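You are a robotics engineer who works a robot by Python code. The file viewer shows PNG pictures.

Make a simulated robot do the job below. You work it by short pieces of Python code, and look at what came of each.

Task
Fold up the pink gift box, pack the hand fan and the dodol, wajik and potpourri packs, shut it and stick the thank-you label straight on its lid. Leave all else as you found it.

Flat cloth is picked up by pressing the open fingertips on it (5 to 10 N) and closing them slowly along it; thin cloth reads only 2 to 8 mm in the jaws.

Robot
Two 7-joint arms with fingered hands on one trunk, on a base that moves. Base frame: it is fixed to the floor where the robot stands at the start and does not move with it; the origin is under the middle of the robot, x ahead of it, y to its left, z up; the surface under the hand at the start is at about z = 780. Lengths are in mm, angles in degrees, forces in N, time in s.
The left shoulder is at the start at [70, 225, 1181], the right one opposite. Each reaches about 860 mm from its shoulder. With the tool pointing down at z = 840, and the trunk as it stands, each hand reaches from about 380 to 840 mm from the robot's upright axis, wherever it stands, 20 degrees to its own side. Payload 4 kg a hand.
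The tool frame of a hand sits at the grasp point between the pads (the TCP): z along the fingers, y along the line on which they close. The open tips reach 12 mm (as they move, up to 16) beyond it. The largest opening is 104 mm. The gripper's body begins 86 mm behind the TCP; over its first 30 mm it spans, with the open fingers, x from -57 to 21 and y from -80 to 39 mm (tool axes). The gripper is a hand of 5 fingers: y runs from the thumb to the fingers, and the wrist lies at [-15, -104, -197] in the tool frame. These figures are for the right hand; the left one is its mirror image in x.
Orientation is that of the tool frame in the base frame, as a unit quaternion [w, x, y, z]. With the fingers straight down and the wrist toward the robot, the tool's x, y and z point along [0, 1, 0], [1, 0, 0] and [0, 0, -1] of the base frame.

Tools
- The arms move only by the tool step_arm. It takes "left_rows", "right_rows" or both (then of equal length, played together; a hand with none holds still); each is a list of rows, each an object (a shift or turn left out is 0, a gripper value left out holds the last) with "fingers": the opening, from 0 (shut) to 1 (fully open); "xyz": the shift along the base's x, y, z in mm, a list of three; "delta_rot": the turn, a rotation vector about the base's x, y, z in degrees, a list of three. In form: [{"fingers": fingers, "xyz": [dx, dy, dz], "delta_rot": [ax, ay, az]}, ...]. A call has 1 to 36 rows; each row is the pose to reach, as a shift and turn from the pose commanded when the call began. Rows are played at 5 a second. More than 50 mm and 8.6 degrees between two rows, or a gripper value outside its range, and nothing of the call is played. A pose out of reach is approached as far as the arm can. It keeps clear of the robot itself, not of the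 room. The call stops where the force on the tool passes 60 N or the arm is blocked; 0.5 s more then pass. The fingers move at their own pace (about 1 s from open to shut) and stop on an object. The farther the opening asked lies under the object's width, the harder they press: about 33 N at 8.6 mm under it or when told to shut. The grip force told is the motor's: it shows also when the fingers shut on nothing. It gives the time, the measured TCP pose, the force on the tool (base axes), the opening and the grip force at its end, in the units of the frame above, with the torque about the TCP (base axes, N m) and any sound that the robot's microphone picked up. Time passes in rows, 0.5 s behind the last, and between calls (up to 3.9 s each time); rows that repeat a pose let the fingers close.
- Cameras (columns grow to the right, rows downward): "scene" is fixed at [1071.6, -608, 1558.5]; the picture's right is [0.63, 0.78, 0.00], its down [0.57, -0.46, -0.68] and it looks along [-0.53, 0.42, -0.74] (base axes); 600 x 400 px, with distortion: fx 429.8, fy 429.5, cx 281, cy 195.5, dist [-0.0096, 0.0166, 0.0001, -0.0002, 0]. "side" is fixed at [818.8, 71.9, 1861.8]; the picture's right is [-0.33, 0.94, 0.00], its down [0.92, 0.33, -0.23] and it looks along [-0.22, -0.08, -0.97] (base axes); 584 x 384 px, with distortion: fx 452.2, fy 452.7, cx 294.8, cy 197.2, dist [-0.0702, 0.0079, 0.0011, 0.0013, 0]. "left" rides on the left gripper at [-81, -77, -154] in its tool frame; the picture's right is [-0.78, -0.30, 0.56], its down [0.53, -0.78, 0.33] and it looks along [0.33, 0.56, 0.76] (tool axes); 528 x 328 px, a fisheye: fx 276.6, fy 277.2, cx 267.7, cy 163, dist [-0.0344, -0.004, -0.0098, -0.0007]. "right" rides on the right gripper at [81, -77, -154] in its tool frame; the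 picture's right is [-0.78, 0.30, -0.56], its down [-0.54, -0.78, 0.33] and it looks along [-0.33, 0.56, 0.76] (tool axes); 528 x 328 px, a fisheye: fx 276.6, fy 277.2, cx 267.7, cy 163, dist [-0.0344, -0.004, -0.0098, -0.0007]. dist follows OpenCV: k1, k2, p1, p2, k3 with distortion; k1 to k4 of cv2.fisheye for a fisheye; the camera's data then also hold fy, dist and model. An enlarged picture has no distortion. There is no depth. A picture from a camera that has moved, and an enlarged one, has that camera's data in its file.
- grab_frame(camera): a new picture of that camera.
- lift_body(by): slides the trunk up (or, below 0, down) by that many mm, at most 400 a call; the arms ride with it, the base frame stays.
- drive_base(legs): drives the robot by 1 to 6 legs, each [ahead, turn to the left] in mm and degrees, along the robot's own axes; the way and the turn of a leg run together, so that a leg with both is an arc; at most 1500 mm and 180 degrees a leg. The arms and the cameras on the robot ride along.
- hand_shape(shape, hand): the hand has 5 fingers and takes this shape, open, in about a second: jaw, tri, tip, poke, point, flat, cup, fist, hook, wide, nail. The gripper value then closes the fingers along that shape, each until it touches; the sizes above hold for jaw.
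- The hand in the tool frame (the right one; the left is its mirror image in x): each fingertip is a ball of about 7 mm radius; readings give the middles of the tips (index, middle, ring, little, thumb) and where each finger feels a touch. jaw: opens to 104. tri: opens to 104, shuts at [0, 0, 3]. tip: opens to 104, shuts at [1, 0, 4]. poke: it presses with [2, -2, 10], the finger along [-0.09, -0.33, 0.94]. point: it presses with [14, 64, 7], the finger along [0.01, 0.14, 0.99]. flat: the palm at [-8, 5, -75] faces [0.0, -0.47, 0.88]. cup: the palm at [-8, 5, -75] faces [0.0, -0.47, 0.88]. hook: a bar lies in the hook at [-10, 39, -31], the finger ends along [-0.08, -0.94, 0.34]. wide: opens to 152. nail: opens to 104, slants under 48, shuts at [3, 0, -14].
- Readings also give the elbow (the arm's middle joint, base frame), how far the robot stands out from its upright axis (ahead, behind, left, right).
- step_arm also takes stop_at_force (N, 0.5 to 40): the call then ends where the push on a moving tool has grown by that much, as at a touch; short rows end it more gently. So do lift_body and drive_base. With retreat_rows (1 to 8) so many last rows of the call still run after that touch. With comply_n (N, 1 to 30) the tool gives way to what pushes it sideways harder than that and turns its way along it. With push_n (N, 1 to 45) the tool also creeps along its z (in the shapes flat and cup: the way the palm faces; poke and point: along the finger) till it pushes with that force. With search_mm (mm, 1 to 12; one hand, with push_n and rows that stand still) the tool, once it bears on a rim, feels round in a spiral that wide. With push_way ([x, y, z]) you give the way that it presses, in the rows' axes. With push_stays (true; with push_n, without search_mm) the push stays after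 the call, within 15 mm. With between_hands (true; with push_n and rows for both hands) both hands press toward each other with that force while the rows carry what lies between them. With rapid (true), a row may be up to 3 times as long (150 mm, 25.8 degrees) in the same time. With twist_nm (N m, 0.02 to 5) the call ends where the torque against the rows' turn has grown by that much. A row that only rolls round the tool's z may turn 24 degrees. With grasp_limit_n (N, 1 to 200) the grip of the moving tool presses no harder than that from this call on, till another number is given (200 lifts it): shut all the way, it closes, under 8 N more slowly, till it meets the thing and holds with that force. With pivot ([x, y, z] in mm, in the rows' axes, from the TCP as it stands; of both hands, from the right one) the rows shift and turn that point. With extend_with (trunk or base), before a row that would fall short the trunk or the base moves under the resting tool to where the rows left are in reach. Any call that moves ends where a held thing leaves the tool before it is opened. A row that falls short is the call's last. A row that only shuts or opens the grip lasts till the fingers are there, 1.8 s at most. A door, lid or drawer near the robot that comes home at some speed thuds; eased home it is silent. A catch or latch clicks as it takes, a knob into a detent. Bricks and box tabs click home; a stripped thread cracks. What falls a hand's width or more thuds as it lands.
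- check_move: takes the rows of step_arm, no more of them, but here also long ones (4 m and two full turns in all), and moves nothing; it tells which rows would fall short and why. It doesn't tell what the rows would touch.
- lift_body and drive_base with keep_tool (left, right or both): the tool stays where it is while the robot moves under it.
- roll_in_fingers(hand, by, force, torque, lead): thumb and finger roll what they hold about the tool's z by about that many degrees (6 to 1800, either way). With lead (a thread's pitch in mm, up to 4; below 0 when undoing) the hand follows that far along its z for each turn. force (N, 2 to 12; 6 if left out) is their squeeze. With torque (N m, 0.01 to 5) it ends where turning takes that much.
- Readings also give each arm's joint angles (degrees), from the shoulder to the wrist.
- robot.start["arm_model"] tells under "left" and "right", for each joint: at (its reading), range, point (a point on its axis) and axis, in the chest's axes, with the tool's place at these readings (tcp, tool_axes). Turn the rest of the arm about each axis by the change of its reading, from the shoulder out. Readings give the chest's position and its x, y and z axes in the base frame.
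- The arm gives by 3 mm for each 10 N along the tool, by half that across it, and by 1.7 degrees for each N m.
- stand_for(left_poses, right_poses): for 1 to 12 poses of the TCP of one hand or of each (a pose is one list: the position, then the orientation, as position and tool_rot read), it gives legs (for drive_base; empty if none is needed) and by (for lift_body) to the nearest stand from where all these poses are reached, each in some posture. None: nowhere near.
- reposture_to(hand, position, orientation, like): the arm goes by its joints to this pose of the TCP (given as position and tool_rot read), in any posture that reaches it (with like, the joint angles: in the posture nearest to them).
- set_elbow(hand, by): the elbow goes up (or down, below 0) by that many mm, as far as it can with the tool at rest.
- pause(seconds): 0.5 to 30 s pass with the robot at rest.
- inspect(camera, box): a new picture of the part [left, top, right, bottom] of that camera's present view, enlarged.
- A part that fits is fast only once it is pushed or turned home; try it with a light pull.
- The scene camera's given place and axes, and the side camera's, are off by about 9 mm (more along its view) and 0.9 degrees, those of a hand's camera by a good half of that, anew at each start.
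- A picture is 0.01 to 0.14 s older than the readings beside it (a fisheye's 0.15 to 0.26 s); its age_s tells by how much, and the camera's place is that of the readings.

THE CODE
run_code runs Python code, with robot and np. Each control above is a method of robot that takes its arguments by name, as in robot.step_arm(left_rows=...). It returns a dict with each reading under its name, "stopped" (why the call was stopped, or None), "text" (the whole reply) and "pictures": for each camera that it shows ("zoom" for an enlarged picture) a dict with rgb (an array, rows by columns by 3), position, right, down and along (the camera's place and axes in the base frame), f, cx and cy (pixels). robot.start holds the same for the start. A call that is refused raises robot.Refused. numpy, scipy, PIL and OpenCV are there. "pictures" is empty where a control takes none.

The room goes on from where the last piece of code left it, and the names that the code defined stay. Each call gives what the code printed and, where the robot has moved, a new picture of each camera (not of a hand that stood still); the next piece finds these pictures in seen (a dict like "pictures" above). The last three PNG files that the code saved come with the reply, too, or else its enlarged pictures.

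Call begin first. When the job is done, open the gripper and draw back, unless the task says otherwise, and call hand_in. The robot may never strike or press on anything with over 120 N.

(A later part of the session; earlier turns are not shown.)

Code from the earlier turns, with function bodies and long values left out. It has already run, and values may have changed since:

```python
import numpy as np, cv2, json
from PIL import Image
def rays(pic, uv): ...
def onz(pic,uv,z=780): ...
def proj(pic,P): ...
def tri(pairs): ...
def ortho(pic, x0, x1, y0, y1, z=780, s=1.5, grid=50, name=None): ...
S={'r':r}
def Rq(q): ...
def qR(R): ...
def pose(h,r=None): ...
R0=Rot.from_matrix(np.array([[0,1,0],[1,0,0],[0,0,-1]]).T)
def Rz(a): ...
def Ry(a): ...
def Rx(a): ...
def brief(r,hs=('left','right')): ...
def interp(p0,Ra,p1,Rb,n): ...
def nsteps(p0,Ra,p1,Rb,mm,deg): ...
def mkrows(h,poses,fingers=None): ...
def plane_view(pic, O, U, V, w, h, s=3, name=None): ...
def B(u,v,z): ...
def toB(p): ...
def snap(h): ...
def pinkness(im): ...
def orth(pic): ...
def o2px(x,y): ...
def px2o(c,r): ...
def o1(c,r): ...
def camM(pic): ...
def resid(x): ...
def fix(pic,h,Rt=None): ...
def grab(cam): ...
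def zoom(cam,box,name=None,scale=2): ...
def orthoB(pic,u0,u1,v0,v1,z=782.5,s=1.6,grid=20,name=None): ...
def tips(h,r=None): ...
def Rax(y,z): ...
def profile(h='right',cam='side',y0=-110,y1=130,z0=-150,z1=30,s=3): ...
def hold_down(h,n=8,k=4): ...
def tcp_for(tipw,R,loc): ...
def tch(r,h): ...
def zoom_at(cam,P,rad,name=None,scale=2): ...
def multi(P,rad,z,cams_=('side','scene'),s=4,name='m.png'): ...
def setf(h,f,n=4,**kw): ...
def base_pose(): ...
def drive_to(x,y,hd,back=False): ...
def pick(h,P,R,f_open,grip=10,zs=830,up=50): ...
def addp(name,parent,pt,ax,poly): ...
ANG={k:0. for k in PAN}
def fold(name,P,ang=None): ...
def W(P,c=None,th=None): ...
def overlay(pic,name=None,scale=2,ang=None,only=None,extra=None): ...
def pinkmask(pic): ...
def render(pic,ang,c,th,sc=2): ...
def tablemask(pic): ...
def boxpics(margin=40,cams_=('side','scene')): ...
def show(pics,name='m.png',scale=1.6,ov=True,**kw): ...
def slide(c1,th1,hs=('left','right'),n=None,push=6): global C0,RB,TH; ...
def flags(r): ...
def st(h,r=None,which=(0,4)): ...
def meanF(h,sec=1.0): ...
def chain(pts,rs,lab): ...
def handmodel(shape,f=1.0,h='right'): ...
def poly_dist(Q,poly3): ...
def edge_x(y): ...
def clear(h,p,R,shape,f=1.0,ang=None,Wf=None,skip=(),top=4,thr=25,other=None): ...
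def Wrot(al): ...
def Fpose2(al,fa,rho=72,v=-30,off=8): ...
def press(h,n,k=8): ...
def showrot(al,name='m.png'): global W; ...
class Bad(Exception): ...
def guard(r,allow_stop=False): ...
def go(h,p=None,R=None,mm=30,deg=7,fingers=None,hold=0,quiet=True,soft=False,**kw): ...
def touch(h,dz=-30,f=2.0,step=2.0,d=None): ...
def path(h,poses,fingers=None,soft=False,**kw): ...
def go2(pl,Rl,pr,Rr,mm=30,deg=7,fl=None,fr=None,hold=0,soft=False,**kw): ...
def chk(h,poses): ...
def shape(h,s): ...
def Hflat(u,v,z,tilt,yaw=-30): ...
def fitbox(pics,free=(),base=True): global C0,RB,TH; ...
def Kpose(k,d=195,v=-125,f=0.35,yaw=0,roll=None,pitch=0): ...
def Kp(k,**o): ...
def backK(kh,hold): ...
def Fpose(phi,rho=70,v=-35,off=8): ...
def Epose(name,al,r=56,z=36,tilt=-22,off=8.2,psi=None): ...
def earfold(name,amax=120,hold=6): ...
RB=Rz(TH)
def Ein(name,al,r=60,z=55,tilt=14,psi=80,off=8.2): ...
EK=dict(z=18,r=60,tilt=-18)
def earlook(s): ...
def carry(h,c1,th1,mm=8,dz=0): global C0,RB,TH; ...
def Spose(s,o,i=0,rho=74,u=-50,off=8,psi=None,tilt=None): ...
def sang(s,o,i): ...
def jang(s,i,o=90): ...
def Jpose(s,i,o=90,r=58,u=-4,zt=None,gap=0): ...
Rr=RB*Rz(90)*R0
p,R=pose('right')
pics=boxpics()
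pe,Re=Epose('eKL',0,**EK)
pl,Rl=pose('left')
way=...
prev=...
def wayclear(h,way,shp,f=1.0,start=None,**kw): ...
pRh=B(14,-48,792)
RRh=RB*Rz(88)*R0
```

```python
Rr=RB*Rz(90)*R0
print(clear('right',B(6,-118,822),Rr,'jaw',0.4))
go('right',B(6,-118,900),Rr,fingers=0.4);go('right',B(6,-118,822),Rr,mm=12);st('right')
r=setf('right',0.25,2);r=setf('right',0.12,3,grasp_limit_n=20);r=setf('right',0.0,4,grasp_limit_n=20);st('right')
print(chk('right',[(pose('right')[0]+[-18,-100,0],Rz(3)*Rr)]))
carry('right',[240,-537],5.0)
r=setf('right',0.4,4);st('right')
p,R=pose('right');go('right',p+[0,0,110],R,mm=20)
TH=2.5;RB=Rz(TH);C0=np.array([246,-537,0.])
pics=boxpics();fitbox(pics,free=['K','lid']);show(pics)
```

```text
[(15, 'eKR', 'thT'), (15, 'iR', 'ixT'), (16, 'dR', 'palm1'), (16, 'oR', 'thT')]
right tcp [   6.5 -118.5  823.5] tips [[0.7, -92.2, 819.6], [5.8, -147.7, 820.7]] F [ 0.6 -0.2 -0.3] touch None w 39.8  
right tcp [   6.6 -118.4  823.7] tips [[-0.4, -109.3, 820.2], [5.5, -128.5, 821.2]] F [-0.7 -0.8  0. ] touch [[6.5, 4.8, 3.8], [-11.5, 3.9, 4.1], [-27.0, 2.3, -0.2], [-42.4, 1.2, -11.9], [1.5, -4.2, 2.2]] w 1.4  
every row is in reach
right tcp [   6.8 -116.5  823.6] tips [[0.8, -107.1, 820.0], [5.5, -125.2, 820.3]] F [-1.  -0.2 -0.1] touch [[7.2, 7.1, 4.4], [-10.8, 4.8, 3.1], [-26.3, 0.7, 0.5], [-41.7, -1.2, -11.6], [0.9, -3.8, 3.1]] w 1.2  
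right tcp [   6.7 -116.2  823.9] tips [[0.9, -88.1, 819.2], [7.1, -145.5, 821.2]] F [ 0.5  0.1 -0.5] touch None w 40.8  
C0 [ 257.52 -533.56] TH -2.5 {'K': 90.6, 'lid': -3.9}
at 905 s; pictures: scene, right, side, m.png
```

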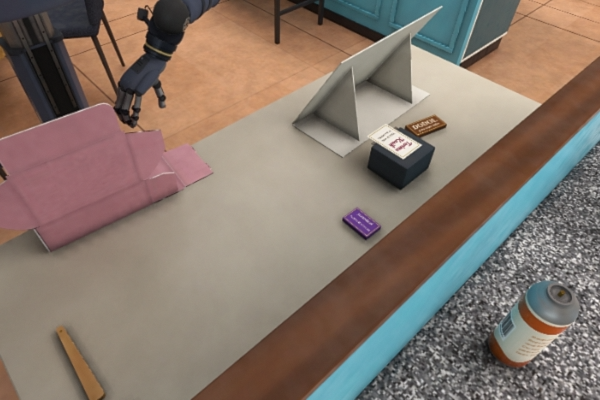

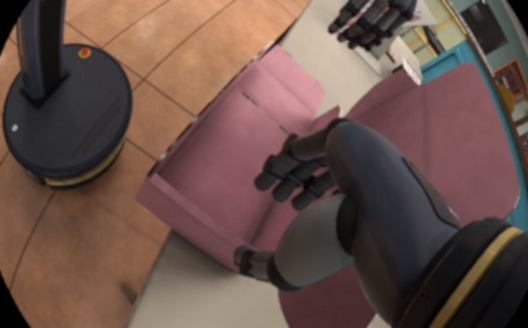

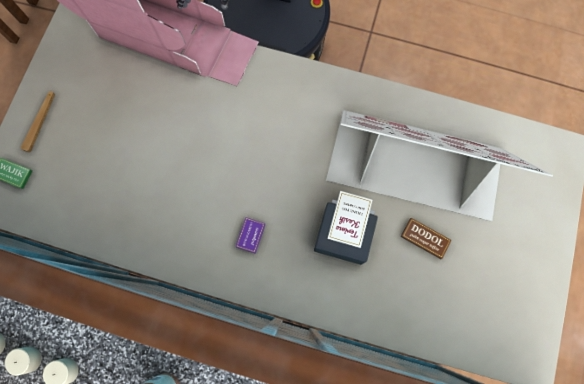

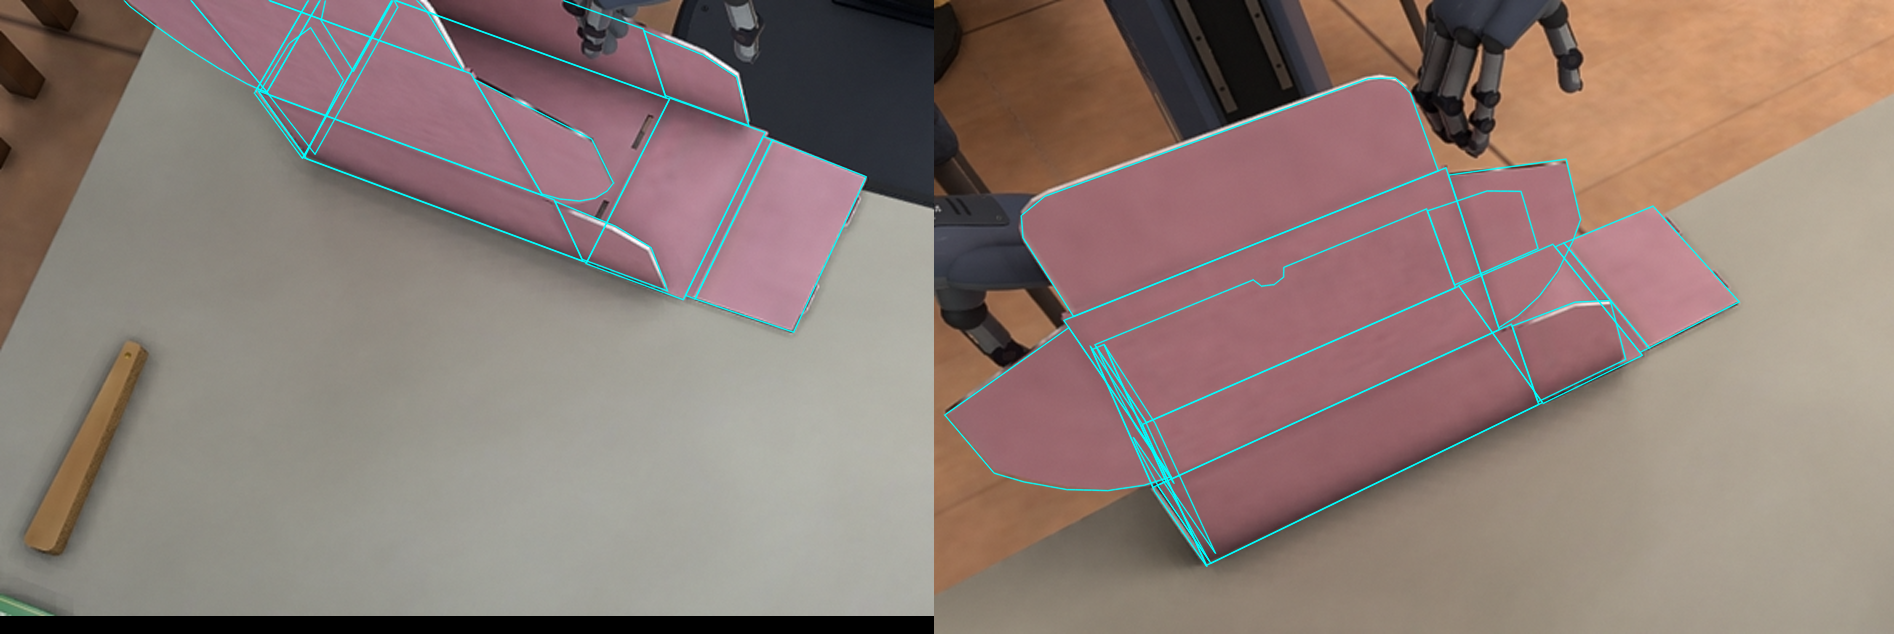

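```python
pe,Re=Epose('eKL',0,**EK)
way=[(B(-20,260,960),Re),(pe+RB.apply([-40,60,90]),Re),(pe+RB.apply([20,60,60]),Re),(pe+RB.apply([20,30,15]),Re),(pe+RB.apply([12,0,0]),Re)]
wayclear('left',way,'point')
print(chk('left',way))
for nm in('eKL','eFL'):
    print(nm,chk('left',way[:2]+[Epose(nm,a,**EK) for a in(0,30,60,90,115)]))
print(chk('left',way[:1]+[Spose(1,o,i) for o,i in[(-2,0),(30,5),(60,10),(90,13),(90,68)]]+[Jpose(1,i)[:2] for i in(70,110,150,180)]))
pRh=B(14,-48,792);RRh=RB*Rz(88+7)*R0
print(chk('right',[(pRh,RRh)]))
L=lambda w:[float(x) for x in w[0]]+[float(x) for x in qR(w[1])]
print(robot.stand_for(left_poses=[L(w) for w in way[2:]]+[L(Epose('eFL',a,**EK)) for a in(0,60,115)]+[L(Spose(1,-2,0))],right_poses=[L((pRh,RRh))])['text'])
print(base_pose())
```

```text
[-20. 260. 960.] (63, 'dL', 'li1')
  [ 67.1 297.7 871.6] (63, 'eKL', 'ixT')
  [127.1 297.7 841.6] (45, 'eKL', 'ixT')
  [127.1 267.7 796.6] (25, 'eKL', 'ixT')
  [119.1 237.7 781.6] (12, 'eKL', 'ixT')
left hand would fall short: row 3, 4, 5 (row 3: the arm is stretched; short by 59.0 mm and 0.0 degrees; the last pose is in reach with the trunk moved by -200.0 mm; with extend_with the robot looks for a place from which the rows are in reach)
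eKL left hand would fall short: row 3, 4 (row 3: joint 4 at its end (1 is at the shoulder); short by 97.0 mm and 0.0 degrees; another posture of the arm reaches the last pose; with extend_with the robot looks for a place from which the rows are in reach)
eFL every row is in reach
every row is in reach
every row is in reach
legs: [[225.0, 0.0]]
by: 0.0
(array([-257.1, -419.5]), np.float64(3.330796323096728))
at 905 s; pictures: scene, side
```

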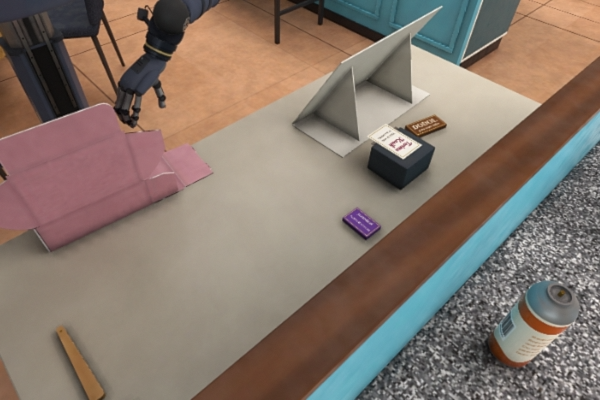

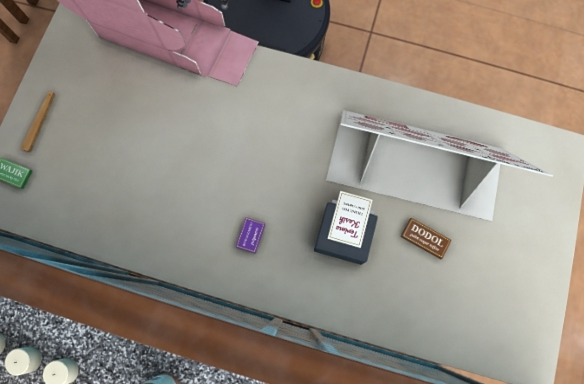

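```python
am=robot.start['arm_model']
print(am['left'] if not isinstance(am['left'],dict) else {k:(v if k!='joints' else None) for k,v in am['left'].items()})
print(robot.start['chest position'],S['r']['chest position'])
```

```text
{'at': [49.53, 17.02, -27.98, 113.11, 22.97, -114.8, 35.53], 'range': [[-66.0, 170.0], [-23.0, 147.0], [-147.0, 147.0], [2.0, 144.0], [-164.0, 164.0], [-115.0, 115.0], [-172.0, 172.0]], 'point': [[69.8, 155.1, 0.1], [69.8, 225.1, 0.1], [141.8, 254.1, -61.4], [323.4, 312.7, -193.1], [375.6, 262.3, -122.6], [446.8, 151.1, 41.8], [479.9, 151.1, -2.1]], 'axis': [[0.0, -1.0, 0.0001], [0.6489, 0.0001, 0.7609], [-0.7275, -0.2927, 0.6205], [-0.1077, -0.8444, -0.5247], [-0.3376, 0.5275, -0.7796], [-0.4641, -0.8138, -0.3497], [-0.6019, 0.0001, 0.7986]], 'slides': [False, False, False, False, False, False, False], 'tcp': [551.2, 136.1, -155.4], 'tool_axes': [[0.0, 1.0, 0.0], [1.0, 0.0, 0.0], [0.0, 0.0, -1.0]]}
[0.5, 0.0, 1180.8] [-257.1, -419.5, 1253.7]
at 905 s; pictures: none, as the robot has not moved
```

```python
def swd(h,p,R,bx,by,hd,cz):
    s=1 if h=='left' else -1
    sh=np.array([bx,by,cz])+Rz(hd).apply([70,225*s,0]);w=p+R.apply([15*s,-104,-197]);return int(np.linalg.norm(w-sh))
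PS=[('K0',way[3]),('K60',Epose('eKL',60,**EK)),('K115',Epose('eKL',115,**EK)),('F0',Epose('eFL',0,**EK)),('F115',Epose('eFL',115,**EK)),('S0',Spose(1,-2,0)),('S90',Spose(1,90,68)),('J180',Jpose(1,180)[:2])]
for c in[(-257,-419,3.3,1254),(-190,-415,3.3,1254),(-190,-415,-5,1230),(-200,-500,3.3,1220),(-190,-560,3.3,1220)]:
    print(c,[(n,swd('left',p,R,*c)) for n,(p,R) in PS],swd('right',pRh,RRh,*c))
pic=grab('right');Image.fromarray(cv2.resize(pic['rgb'],None,fx=2,fy=2)).save('a.png')
pic=grab('left');Image.fromarray(cv2.resize(pic['rgb'],None,fx=2,fy=2)).save('b.png')
```

```text
(-257, -419, 3.3, 1254) [('K0', 708), ('K60', 620), ('K115', 571), ('F0', 375), ('F115', 559), ('S0', 540), ('S90', 493), ('J180', 552)] 535
(-190, -415, 3.3, 1254) [('K0', 648), ('K60', 564), ('K115', 517), ('F0', 345), ('F115', 506), ('S0', 494), ('S90', 438), ('J180', 496)] 479
(-190, -415, -5, 1230) [('K0', 610), ('K60', 524), ('K115', 476), ('F0', 310), ('F115', 465), ('S0', 457), ('S90', 398), ('J180', 455)] 493
(-200, -500, 3.3, 1220) [('K0', 657), ('K60', 564), ('K115', 508), ('F0', 320), ('F115', 497), ('S0', 500), ('S90', 406), ('J180', 469)] 468
(-190, -560, 3.3, 1220) [('K0', 665), ('K60', 571), ('K115', 510), ('F0', 330), ('F115', 500), ('S0', 518), ('S90', 388), ('J180', 454)] 468
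at 905 s; pictures: a.png, b.png
```

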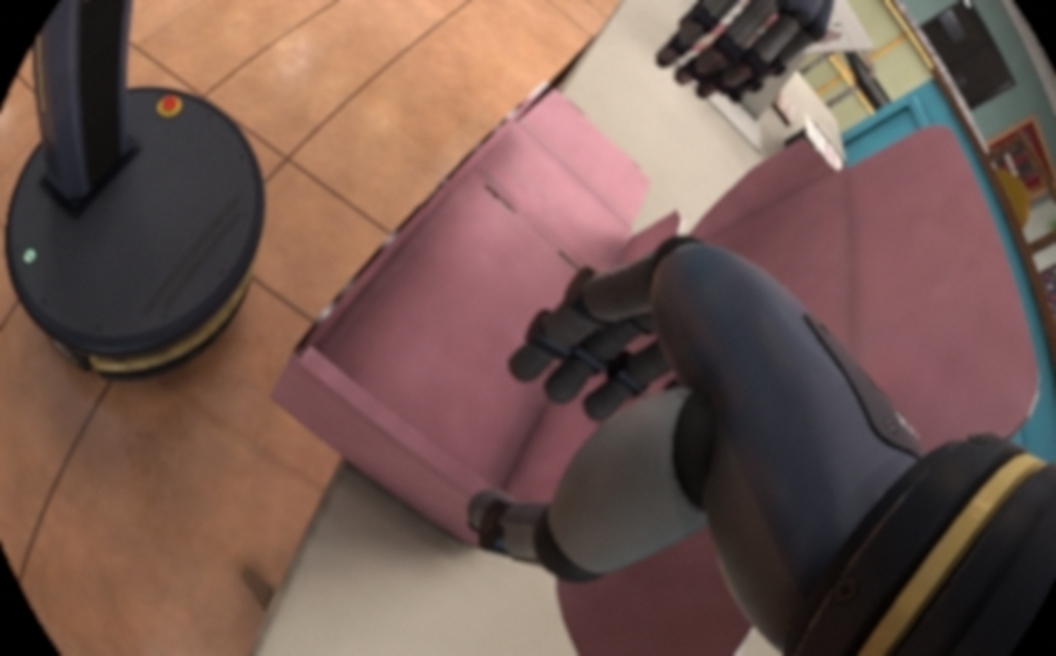

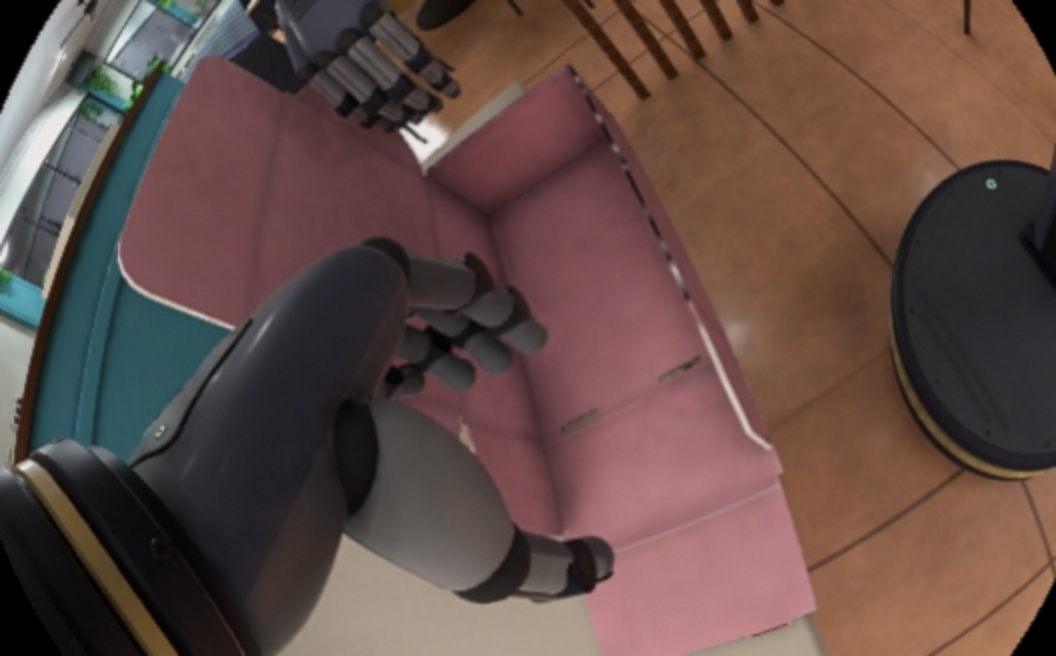

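```python
r=robot.drive_base(legs=[[65,0],[0,-8]],keep_tool='both');S['r']=r;print(r['stopped'],base_pose(),flags(r))
r=robot.lift_body(by=-25,keep_tool='both');S['r']=r;print(r['stopped'],r['chest position']);st('left');st('right')
go('left',*way[0]);shape('left','point');st('left')
print(chk('left',way[1:]))
for w in way[1:]: go('left',*w,mm=20)
st('left');brief(S['r'],('left',))
```

```text
None (array([-194. , -415.4]), np.float64(-4.6632455913022035)) []
None [-192.7, -415.3, 1230.1]
left tcp [-28.2 191.1 959.2] tips [[-30.2, 147.6, 955.3], [-30.7, 234.3, 956.1]] F [ 0.  -0.1  0. ] touch None w 72.4  
right tcp [   4.6 -116.7  934.9] tips [[-4.7, -89.5, 930.4], [8.6, -145.7, 932.1]] F [-0.3  1.6  0.2] touch None w 40.8  
left tcp [-20.6 260.6 959.9] tips [[-42.5, 200.0, 982.2], [-40.0, 232.7, 995.2]] F [0.5 0.5 0.2] touch None w 0.1  
every row is in reach
left tcp [119.5 237.7 779.9] tips [[98.1, 180.6, 799.0], [98.9, 219.6, 814.9]] F [ 0.9 -0.3  0.5] touch None w 0.1  
t 917.5 stopped=None
 left p=[387.1, -301.2, 779.9] q=[0.155, 0.984, -0.083, -0.011] F=[0.9, -0.3, 0.5] M=[-0.04, 0.03, 0.0] w=0.1 gf=0.1
   j=[48.8, 26.4, -54.1, 43.3, 111.9, -75.9, -101.3] el=[138.3, -86.0, 1039.3]
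  * left joints allow a turn about the tool's z of: [20.0, -50.0]
at 918 s; pictures: scene, left, side
```

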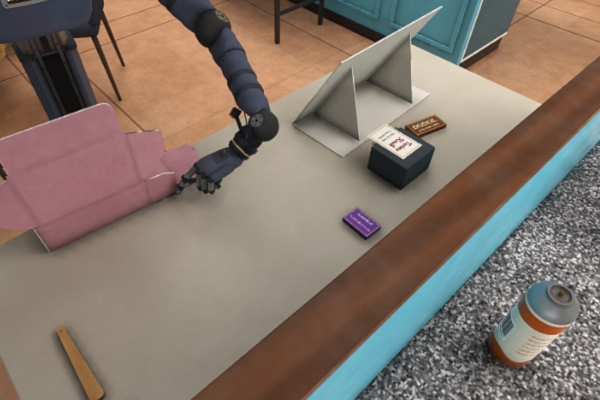

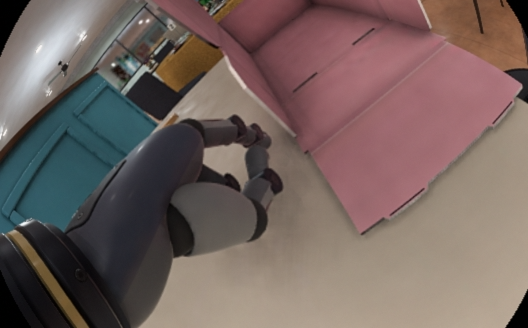

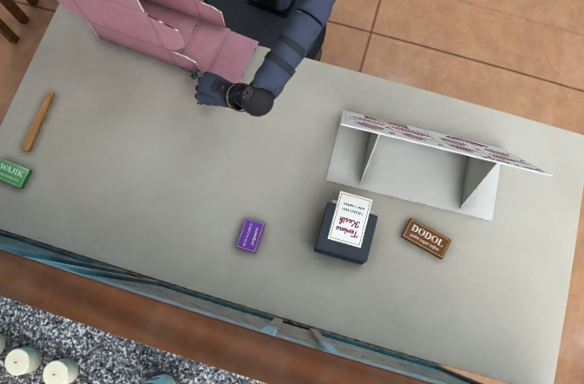

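```python
p,R=pose('left');go('left',p+RB.apply([-39,0,1]),R,mm=4);st('left')
p,R=pose('left');go('left',p+RB.apply([12,0,0]),R,mm=6)
TH=3;RB=Rz(TH);C0=np.array([248,-533,0.])
pics=boxpics()+[zoom_at('left',B(0,180,790),130)];fitbox(pics,free=['eKL']);show(pics,scale=1.2)
print(W([[-71.5,293,0]]),edge_x(W([[-71.5,293,0]])[0,1]))
```

```text
left tcp [ 82.4 240.4 782.3] tips [[61.0, 183.4, 801.6], [61.8, 222.4, 817.4]] F [-0.1 -0.2  0.5] touch None w 0.1  
C0 [ 248.72 -535.32] TH 1.2 {'eKL': -1.9}
[[ 171.1  -243.88  782.5 ]] 209.18266788784888
at 921 s; pictures: scene, left, side
```

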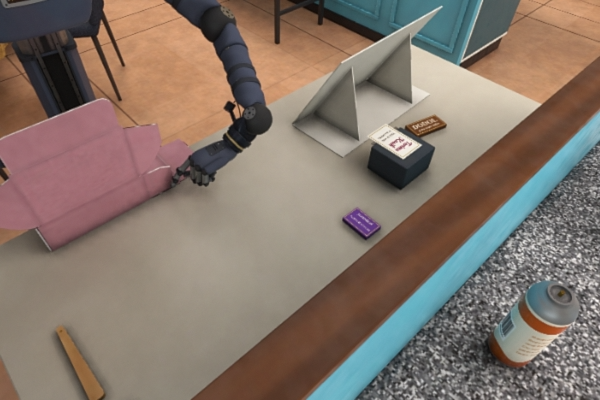

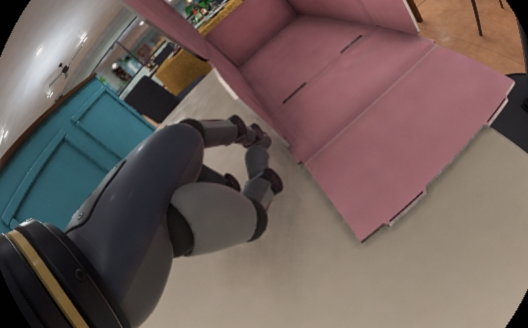

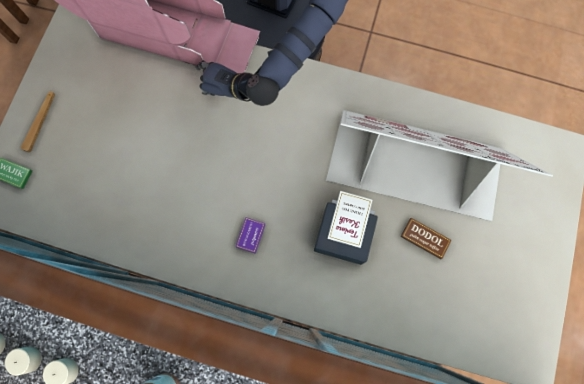

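```python
pe,Re=Epose('eKL',-2,**EK)
go('left',pe+RB.apply([4,0,0]),Re,mm=5,deg=2);go('left',pe+RB.apply([-11,0,0]),Re,mm=3);st('left')
p,R=pose('left');go('left',p+RB.apply([10,0,0]),R,mm=6)
TH=3;RB=Rz(TH);C0=np.array([245,-535,0.])
pics=boxpics()+[zoom_at('left',B(0,180,790),130)];fitbox(pics,free=['eKL']);show(pics[::2],scale=1.4)
print(W([[-71.5,293,0]]),edge_x(W([[-71.5,293,0]])[0,1]))
pRh=B(13,-48,792);RRh=RB*Rz(88)*R0
way=[(B(8,-60,925),RRh),(pRh+[0,0,70],RRh),(pRh+[0,0,14],RRh)]
wayclear('right',way,'jaw',0.7,skip=())
print(chk('right',way))
```

```text
left tcp [100.5 238.4 782. ] tips [[79.5, 181.2, 801.2], [80.0, 220.2, 817.1]] F [-0.5 -0.4 -0.2] touch None w 0.1  
C0 [ 247.32 -536.2 ] TH 2.2 {'eKL': -1.4}
[[ 164.83 -246.1   782.5 ]] 209.30151224288062
  [  8. -60. 925.] (20, 'lid', 'liT')
  [ 13. -48. 862.] (12, 'lid', 'palm1')
  [ 13. -48. 806.] (8, 'lid', 'palm1')
every row is in reach
at 924 s; pictures: scene, left, side, m.png
```

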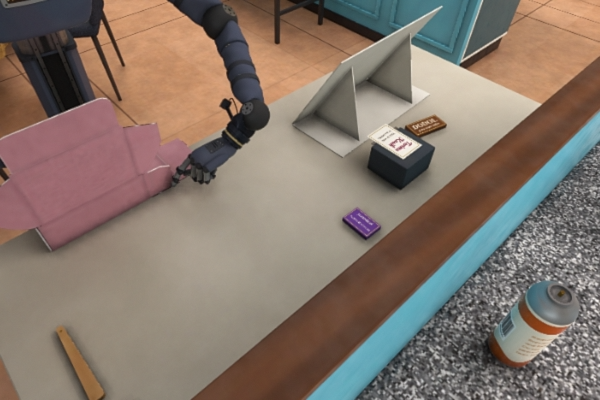

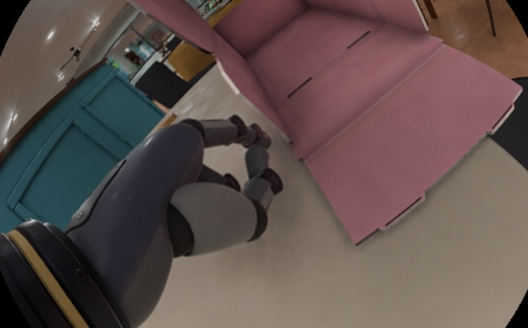

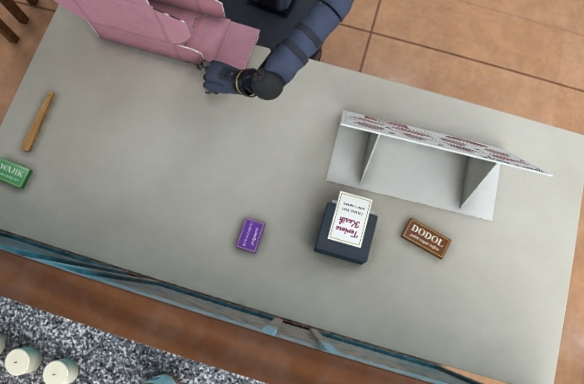

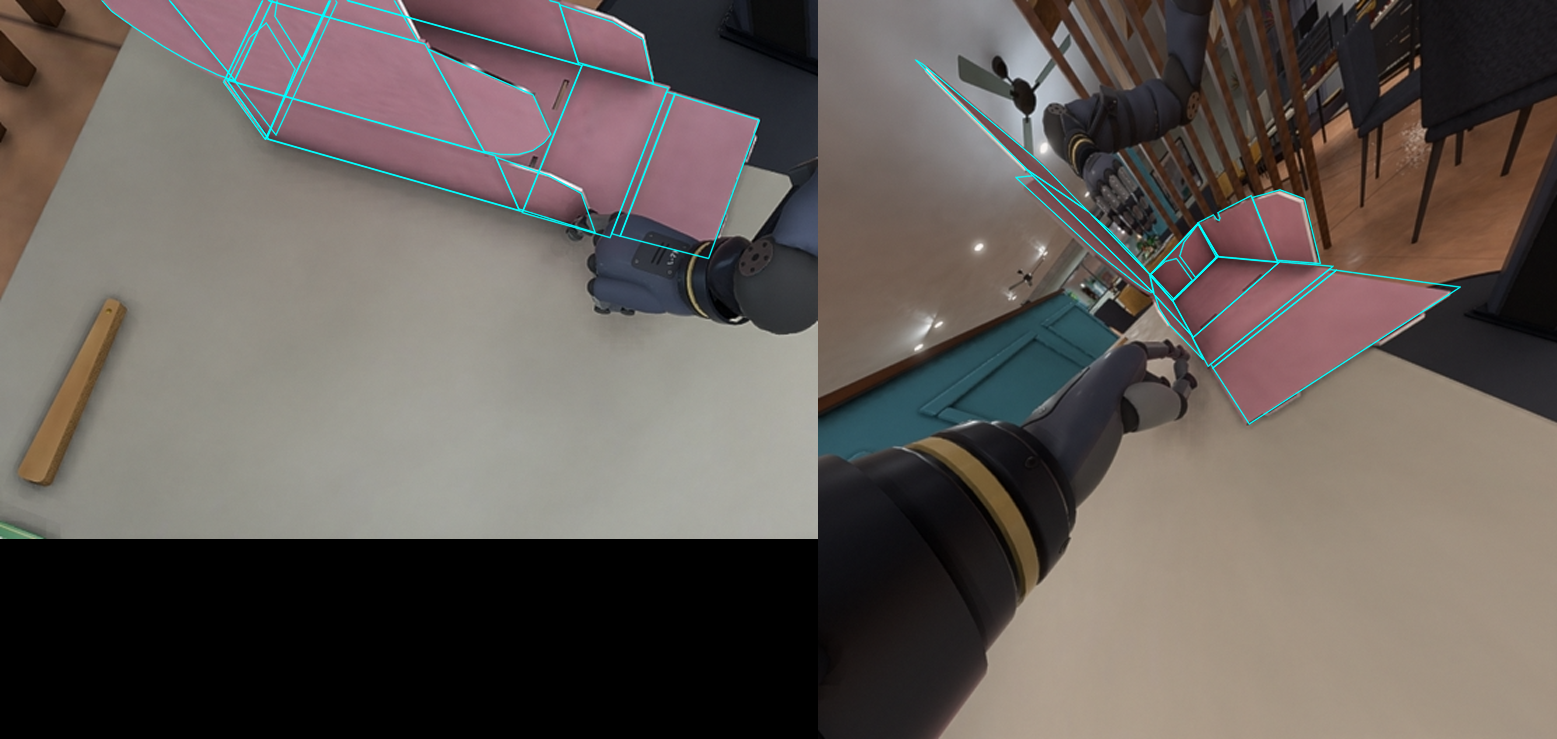

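```python
go('right',*way[0],fingers=0.7)
for w in way[1:]: go('right',*w,mm=15)
press('right',20)
als=list(np.arange(0,116,5))
for a in als[::3]:
    aa=dict(ANG);aa['eKL']=a;p,R=Epose('eKL',a,**EK);print(a,clear('left',p,R,'point',ang=aa,skip=('ixT',),top=3,other=('right',*pose('right'),'jaw',0.7)))
print(chk('left',[Epose('eKL',a,**EK) for a in als]))
```

```text
right tcp [ 14.8 -49.2 794.3] tips [[10.1, -5.2, 791.5], [12.6, -94.0, 790.5]] F [-3.4 -1.8 21.3] touch [None, [-8.2, 42.9, 11.4], None, None, [3.3, -50.5, 11.4]] w 73.3  
0 [(1, 'eKL', 'ix2'), (17, 'oL', 'ix2'), (19, 'table', 'ix2')]
15 [(2, 'eKL', 'ix2'), (16, 'oL', 'ix2'), (19, 'table', 'ix2')]
30 [(3, 'eKL', 'ix2'), (16, 'oL', 'ix2'), (19, 'table', 'ix2')]
45 [(4, 'eKL', 'ix2'), (16, 'oL', 'ix2'), (19, 'table', 'ix2')]
60 [(5, 'eKL', 'ix2'), (16, 'oL', 'ix2'), (19, 'table', 'ix2')]
75 [(5, 'eKL', 'ix2'), (16, 'oL', 'ix2'), (19, 'table', 'ix2')]
90 [(5, 'eKL', 'ix2'), (15, 'oL', 'ix2'), (18, 'base', 'ix2')]
105 [(5, 'eKL', 'ix2'), (15, 'base', 'ix2'), (16, 'oL', 'ix2')]
every row is in reach
at 933 s; pictures: scene, right, side
```

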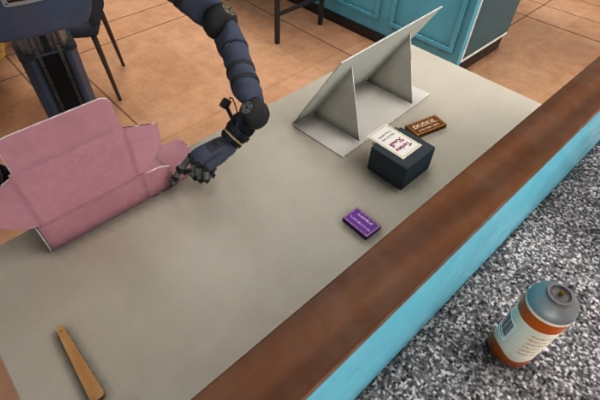

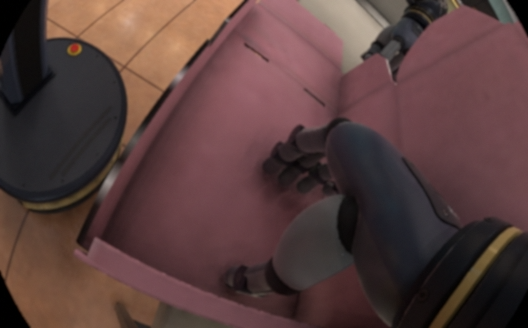

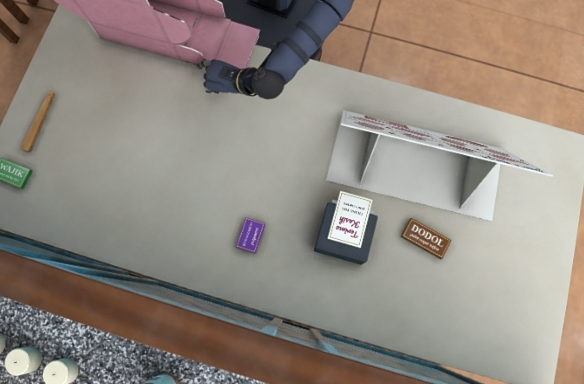

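```python
go('left',*Epose('eKL',-3,**EK),mm=4)
for seg in([0,4,8,12,16,20,25,30],[35,40,45,50,55,60]):
    path('left',[Epose('eKL',a,**EK) for a in seg],soft=True);st('left',which=(0,));st('right',which=())
ANG['eKL']=60
pics=boxpics()+[zoom_at('left',B(20,130,800),90)];fitbox(pics,free=['eKL']);show(pics[::2],scale=1.4)
```

```text
left tcp [ 71.  233.3 780. ] tips [[53.4, 175.1, 799.6]] F [ 1.8 -0.1 -0.5] touch [[-18.3, 66.9, 5.5], None, None, None, None] w 95.8  
right tcp [ 14.4 -49.7 794.5] tips [] F [-3.9 -2.6 22.3] touch [None, [-7.6, 43.9, 12.0], None, None, [4.8, -49.9, 11.8]] w 74.2  
left tcp [ 43.3 215.8 782. ] tips [[29.3, 155.4, 801.6]] F [ 0.1  0.6 -0.6] touch [[-19.2, 69.2, 5.0], None, None, None, None] w 0.1  
right tcp [ 15.7 -48.8 794.5] tips [] F [-3.7 -3.9 21. ] touch [None, [-7.5, 43.5, 12.4], None, None, [4.3, -50.7, 10.5]] w 71.6  
C0 [ 246.6  -535.72] TH 2.2 {'eKL': 60.0}
at 938 s; pictures: scene, left, side, m.png
```

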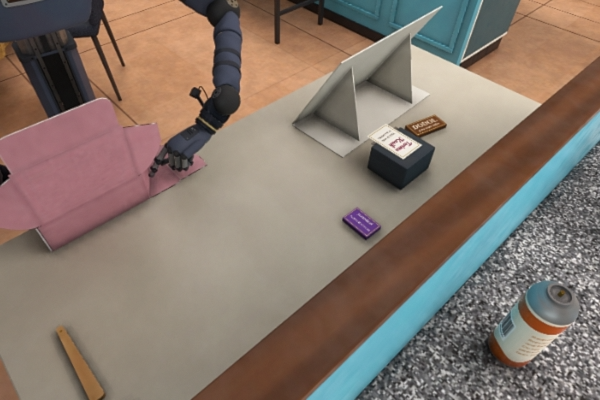

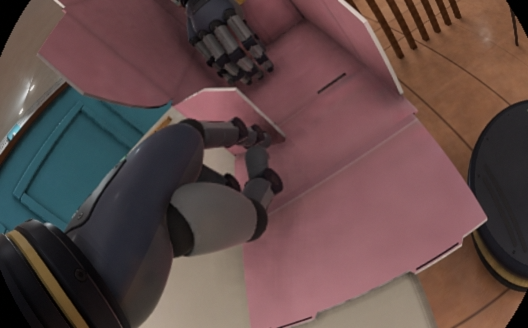

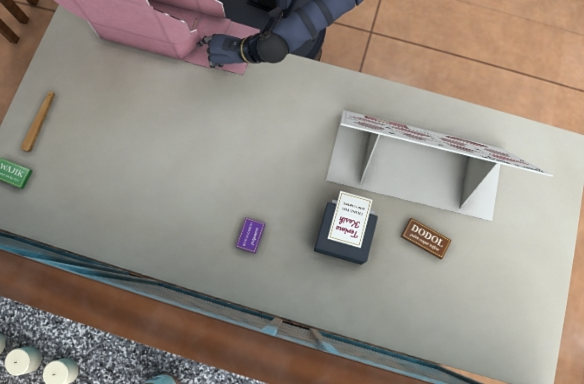

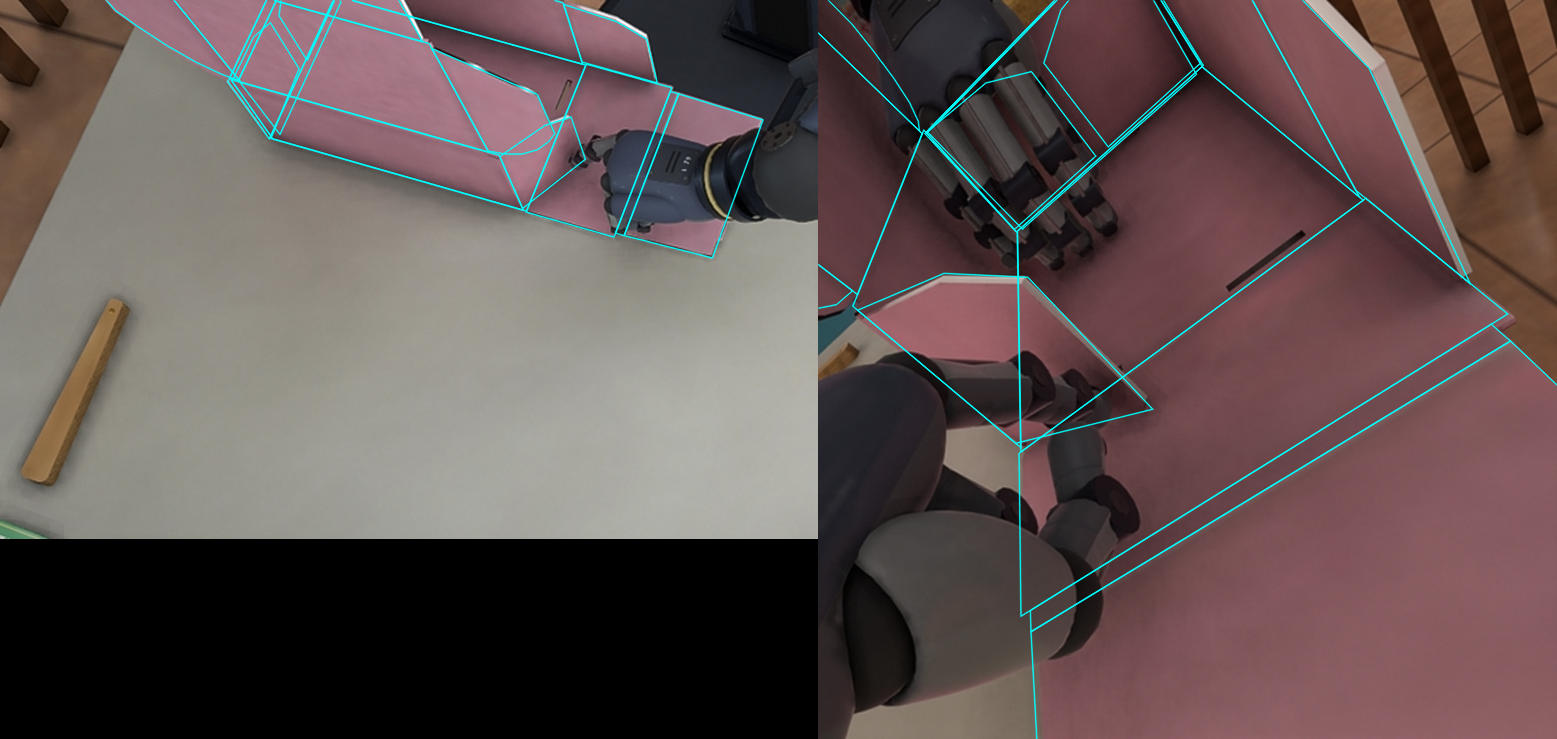

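```python
for seg in([65,70,75,80,85,90],[95,100,105,110,113,116]):
    path('left',[Epose('eKL',a,**EK) for a in seg],soft=True);st('left',which=(0,))
print(meanF('left',5))
path('left',[Epose('eKL',a,**EK) for a in(110,102,94,86,78,72)],soft=True);st('left',which=(0,))
p,R=pose('left');go('left',p+RB.apply([-10,60,25]),R,mm=15)
ANG['eKL']=88
pics=boxpics()+[zoom_at('left',B(20,130,800),90),zoom_at('right',B(20,130,800),90)];fitbox(pics[:3],free=['eKL']);show(pics[2:],scale=1.4)
```

```text
left tcp [ 25.7 191.3 782.1] tips [[18.5, 132.5, 800.1]] F [ 0.   1.1 -0.7] touch [[-18.1, 66.9, 5.5], None, None, None, None] w 0.1  
left tcp [ 20.3 162.1 780.1] tips [[19.3, 100.9, 800.4]] F [-0.5  1.6  0.4] touch [[-10.1, 68.5, 4.7], None, None, None, None] w 96.0  
[-0.24  0.64 -0.2 ]
left tcp [ 36.2 206.6 781.8] tips [[24.9, 145.8, 800.4]] F [-0.1 -0.6  0.7] touch None w 96.2  
C0 [ 248.68 -533.4 ] TH 2.2 {'eKL': 88.0}
at 950 s; pictures: scene, left, side, m.png
```

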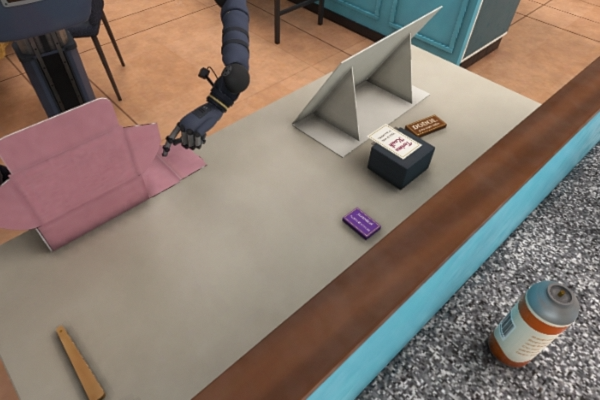

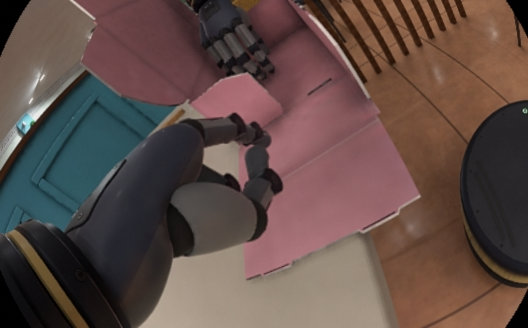

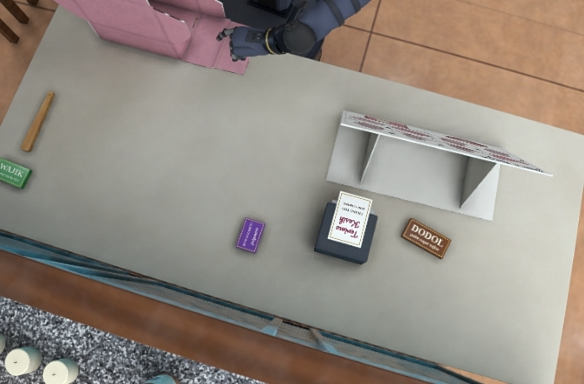

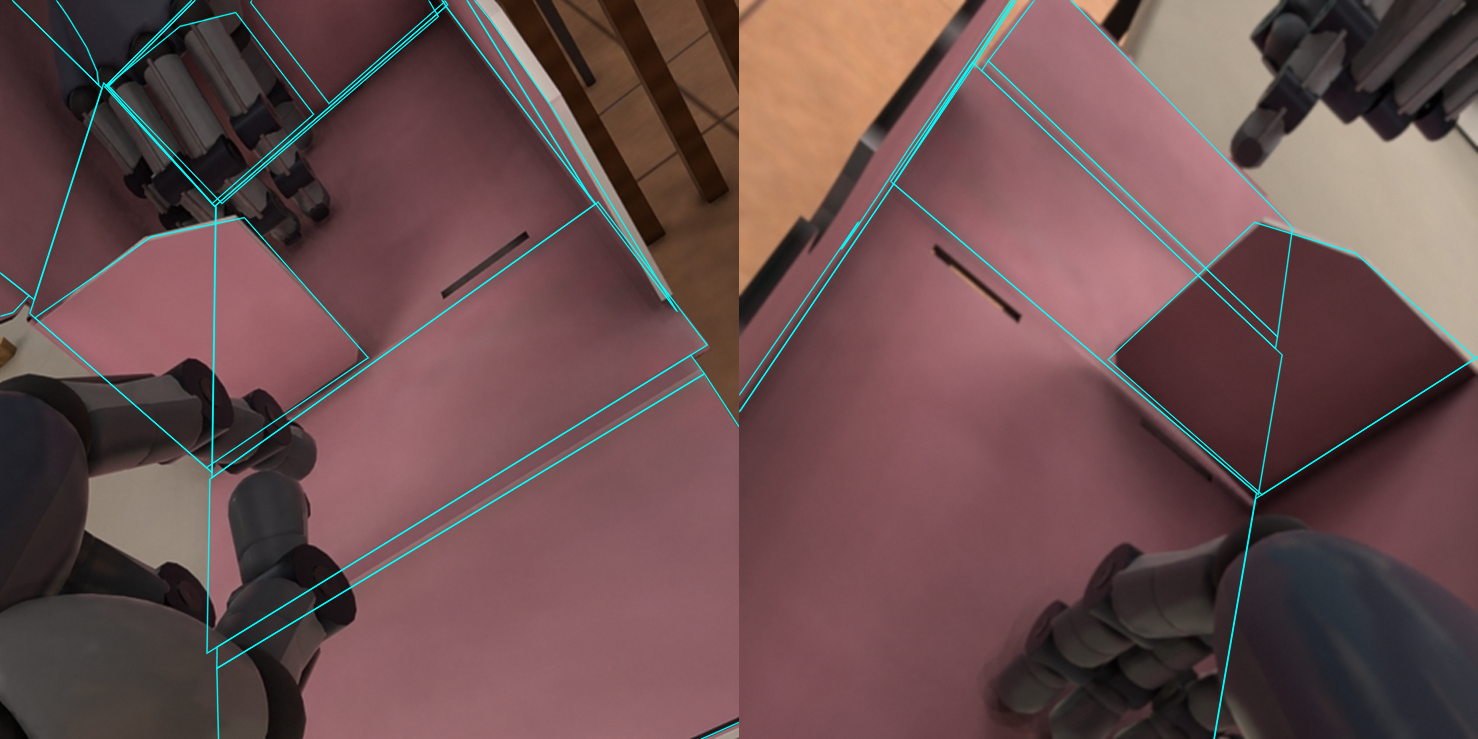

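```python
C0=np.array([247.5,-535,0.])
def EF(a): return Epose('eFL',a,psi=np.interp(a,[0,90,130],[38,75,90]),**EK)
pe,Re=EF(0);p,R=pose('left')
Rm=RB*Rz(-60)*Ry(-18)*R0
way=[(B(-20,310,830),Rm),(pe+RB.apply([-10,70,30]),Re),(pe+RB.apply([-18,30,8]),Re),(pe+RB.apply([-12,0,0]),Re)]
wayclear('left',way,'point');print(chk('left',way+[EF(a) for a in(0,30,60,90,116)]))
for a in range(0,117,15):
    aa=dict(ANG);aa['eFL']=a;p,R=EF(a);print(a,clear('left',p,R,'point',ang=aa,skip=('ixT',),top=3,other=('right',*pose('right'),'jaw',0.7)),swd('left',p,R,-193,-415,-4.7,1230))
```

```text
[-20. 310. 830.] (38, 'iL', 'ixT')
  [-133.9  298.2  811.6] (43, 'iL', 'ixT')
  [-141.9  258.2  789.6] (23, 'eFL', 'ixT')
  [-135.9  228.2  781.6] (12, 'eFL', 'ixT')
every row is in reach
0 [(4, 'eFL', 'ix2'), (19, 'oL', 'ix2')] 309
15 [(5, 'eFL', 'ix2'), (16, 'oL', 'ix2'), (24, 'sL', 'ix2')] 321
30 [(5, 'eFL', 'ix2'), (16, 'oL', 'ix2'), (24, 'iL', 'mi1')] 338
45 [(5, 'eFL', 'ix2'), (16, 'oL', 'ix2'), (22, 'iL', 'mi2')] 356
60 [(5, 'eFL', 'ix2'), (16, 'oL', 'ix2'), (19, 'table', 'ix2')] 376
75 [(5, 'eFL', 'ix2'), (16, 'oL', 'ix2'), (19, 'table', 'ix2')] 396
90 [(5, 'eFL', 'ix2'), (16, 'oL', 'ix2'), (17, 'eKL', 'ix2')] 415
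105 [(5, 'eFL', 'ix2'), (14, 'eKL', 'ix2'), (16, 'base', 'ix2')] 431
at 950 s; pictures: scene, side
```

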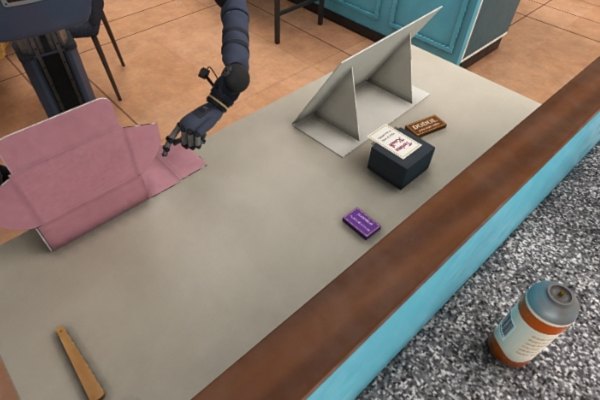

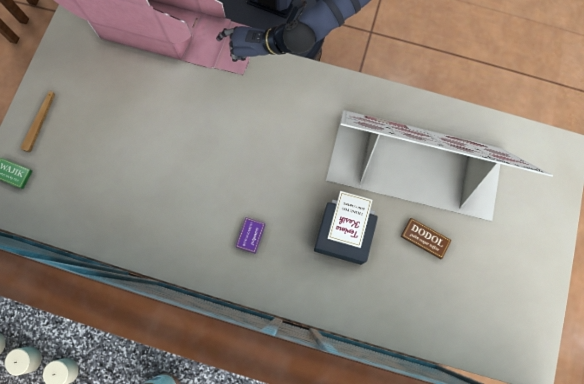

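```python
for w in way: go('left',*w,mm=20)
st('left',which=(0,))
go('left',*EF(-3),mm=4)
for seg in([0,4,8,12,16,20,25,30],[35,40,45,50,55,60]):
    path('left',[EF(a) for a in seg],soft=True);st('left',which=(0,))
ANG['eFL']=60
pics=boxpics()+[zoom_at('left',B(-20,130,800),90),zoom_at('right',B(-20,130,800),90)];fitbox(pics[:3],free=['eFL','F']);show(pics[2:],scale=1.4)
```

```text
left tcp [-135.6  227.1  781.3] tips [[-97.0, 179.0, 800.3]] F [ 0.   0.  -0.7] touch None w 96.2  
left tcp [-80.7 233.1 780.5] tips [[-54.1, 178.7, 799.2]] F [-1.4  0.2  1.2] touch [[-9.9, 69.2, 4.8], None, None, None, None] w 0.0  
left tcp [-44.3 214.5 783. ] tips [[-28.6, 155.5, 802.5]] F [-0.3  0.4 -1.1] touch [[-10.0, 69.3, 4.4], None, None, None, None] w 0.0  
C0 [ 247.02 -535.24] TH 2.2 {'eFL': 53.4, 'F': 88.9}
at 959 s; pictures: scene, left, side, m.png
```

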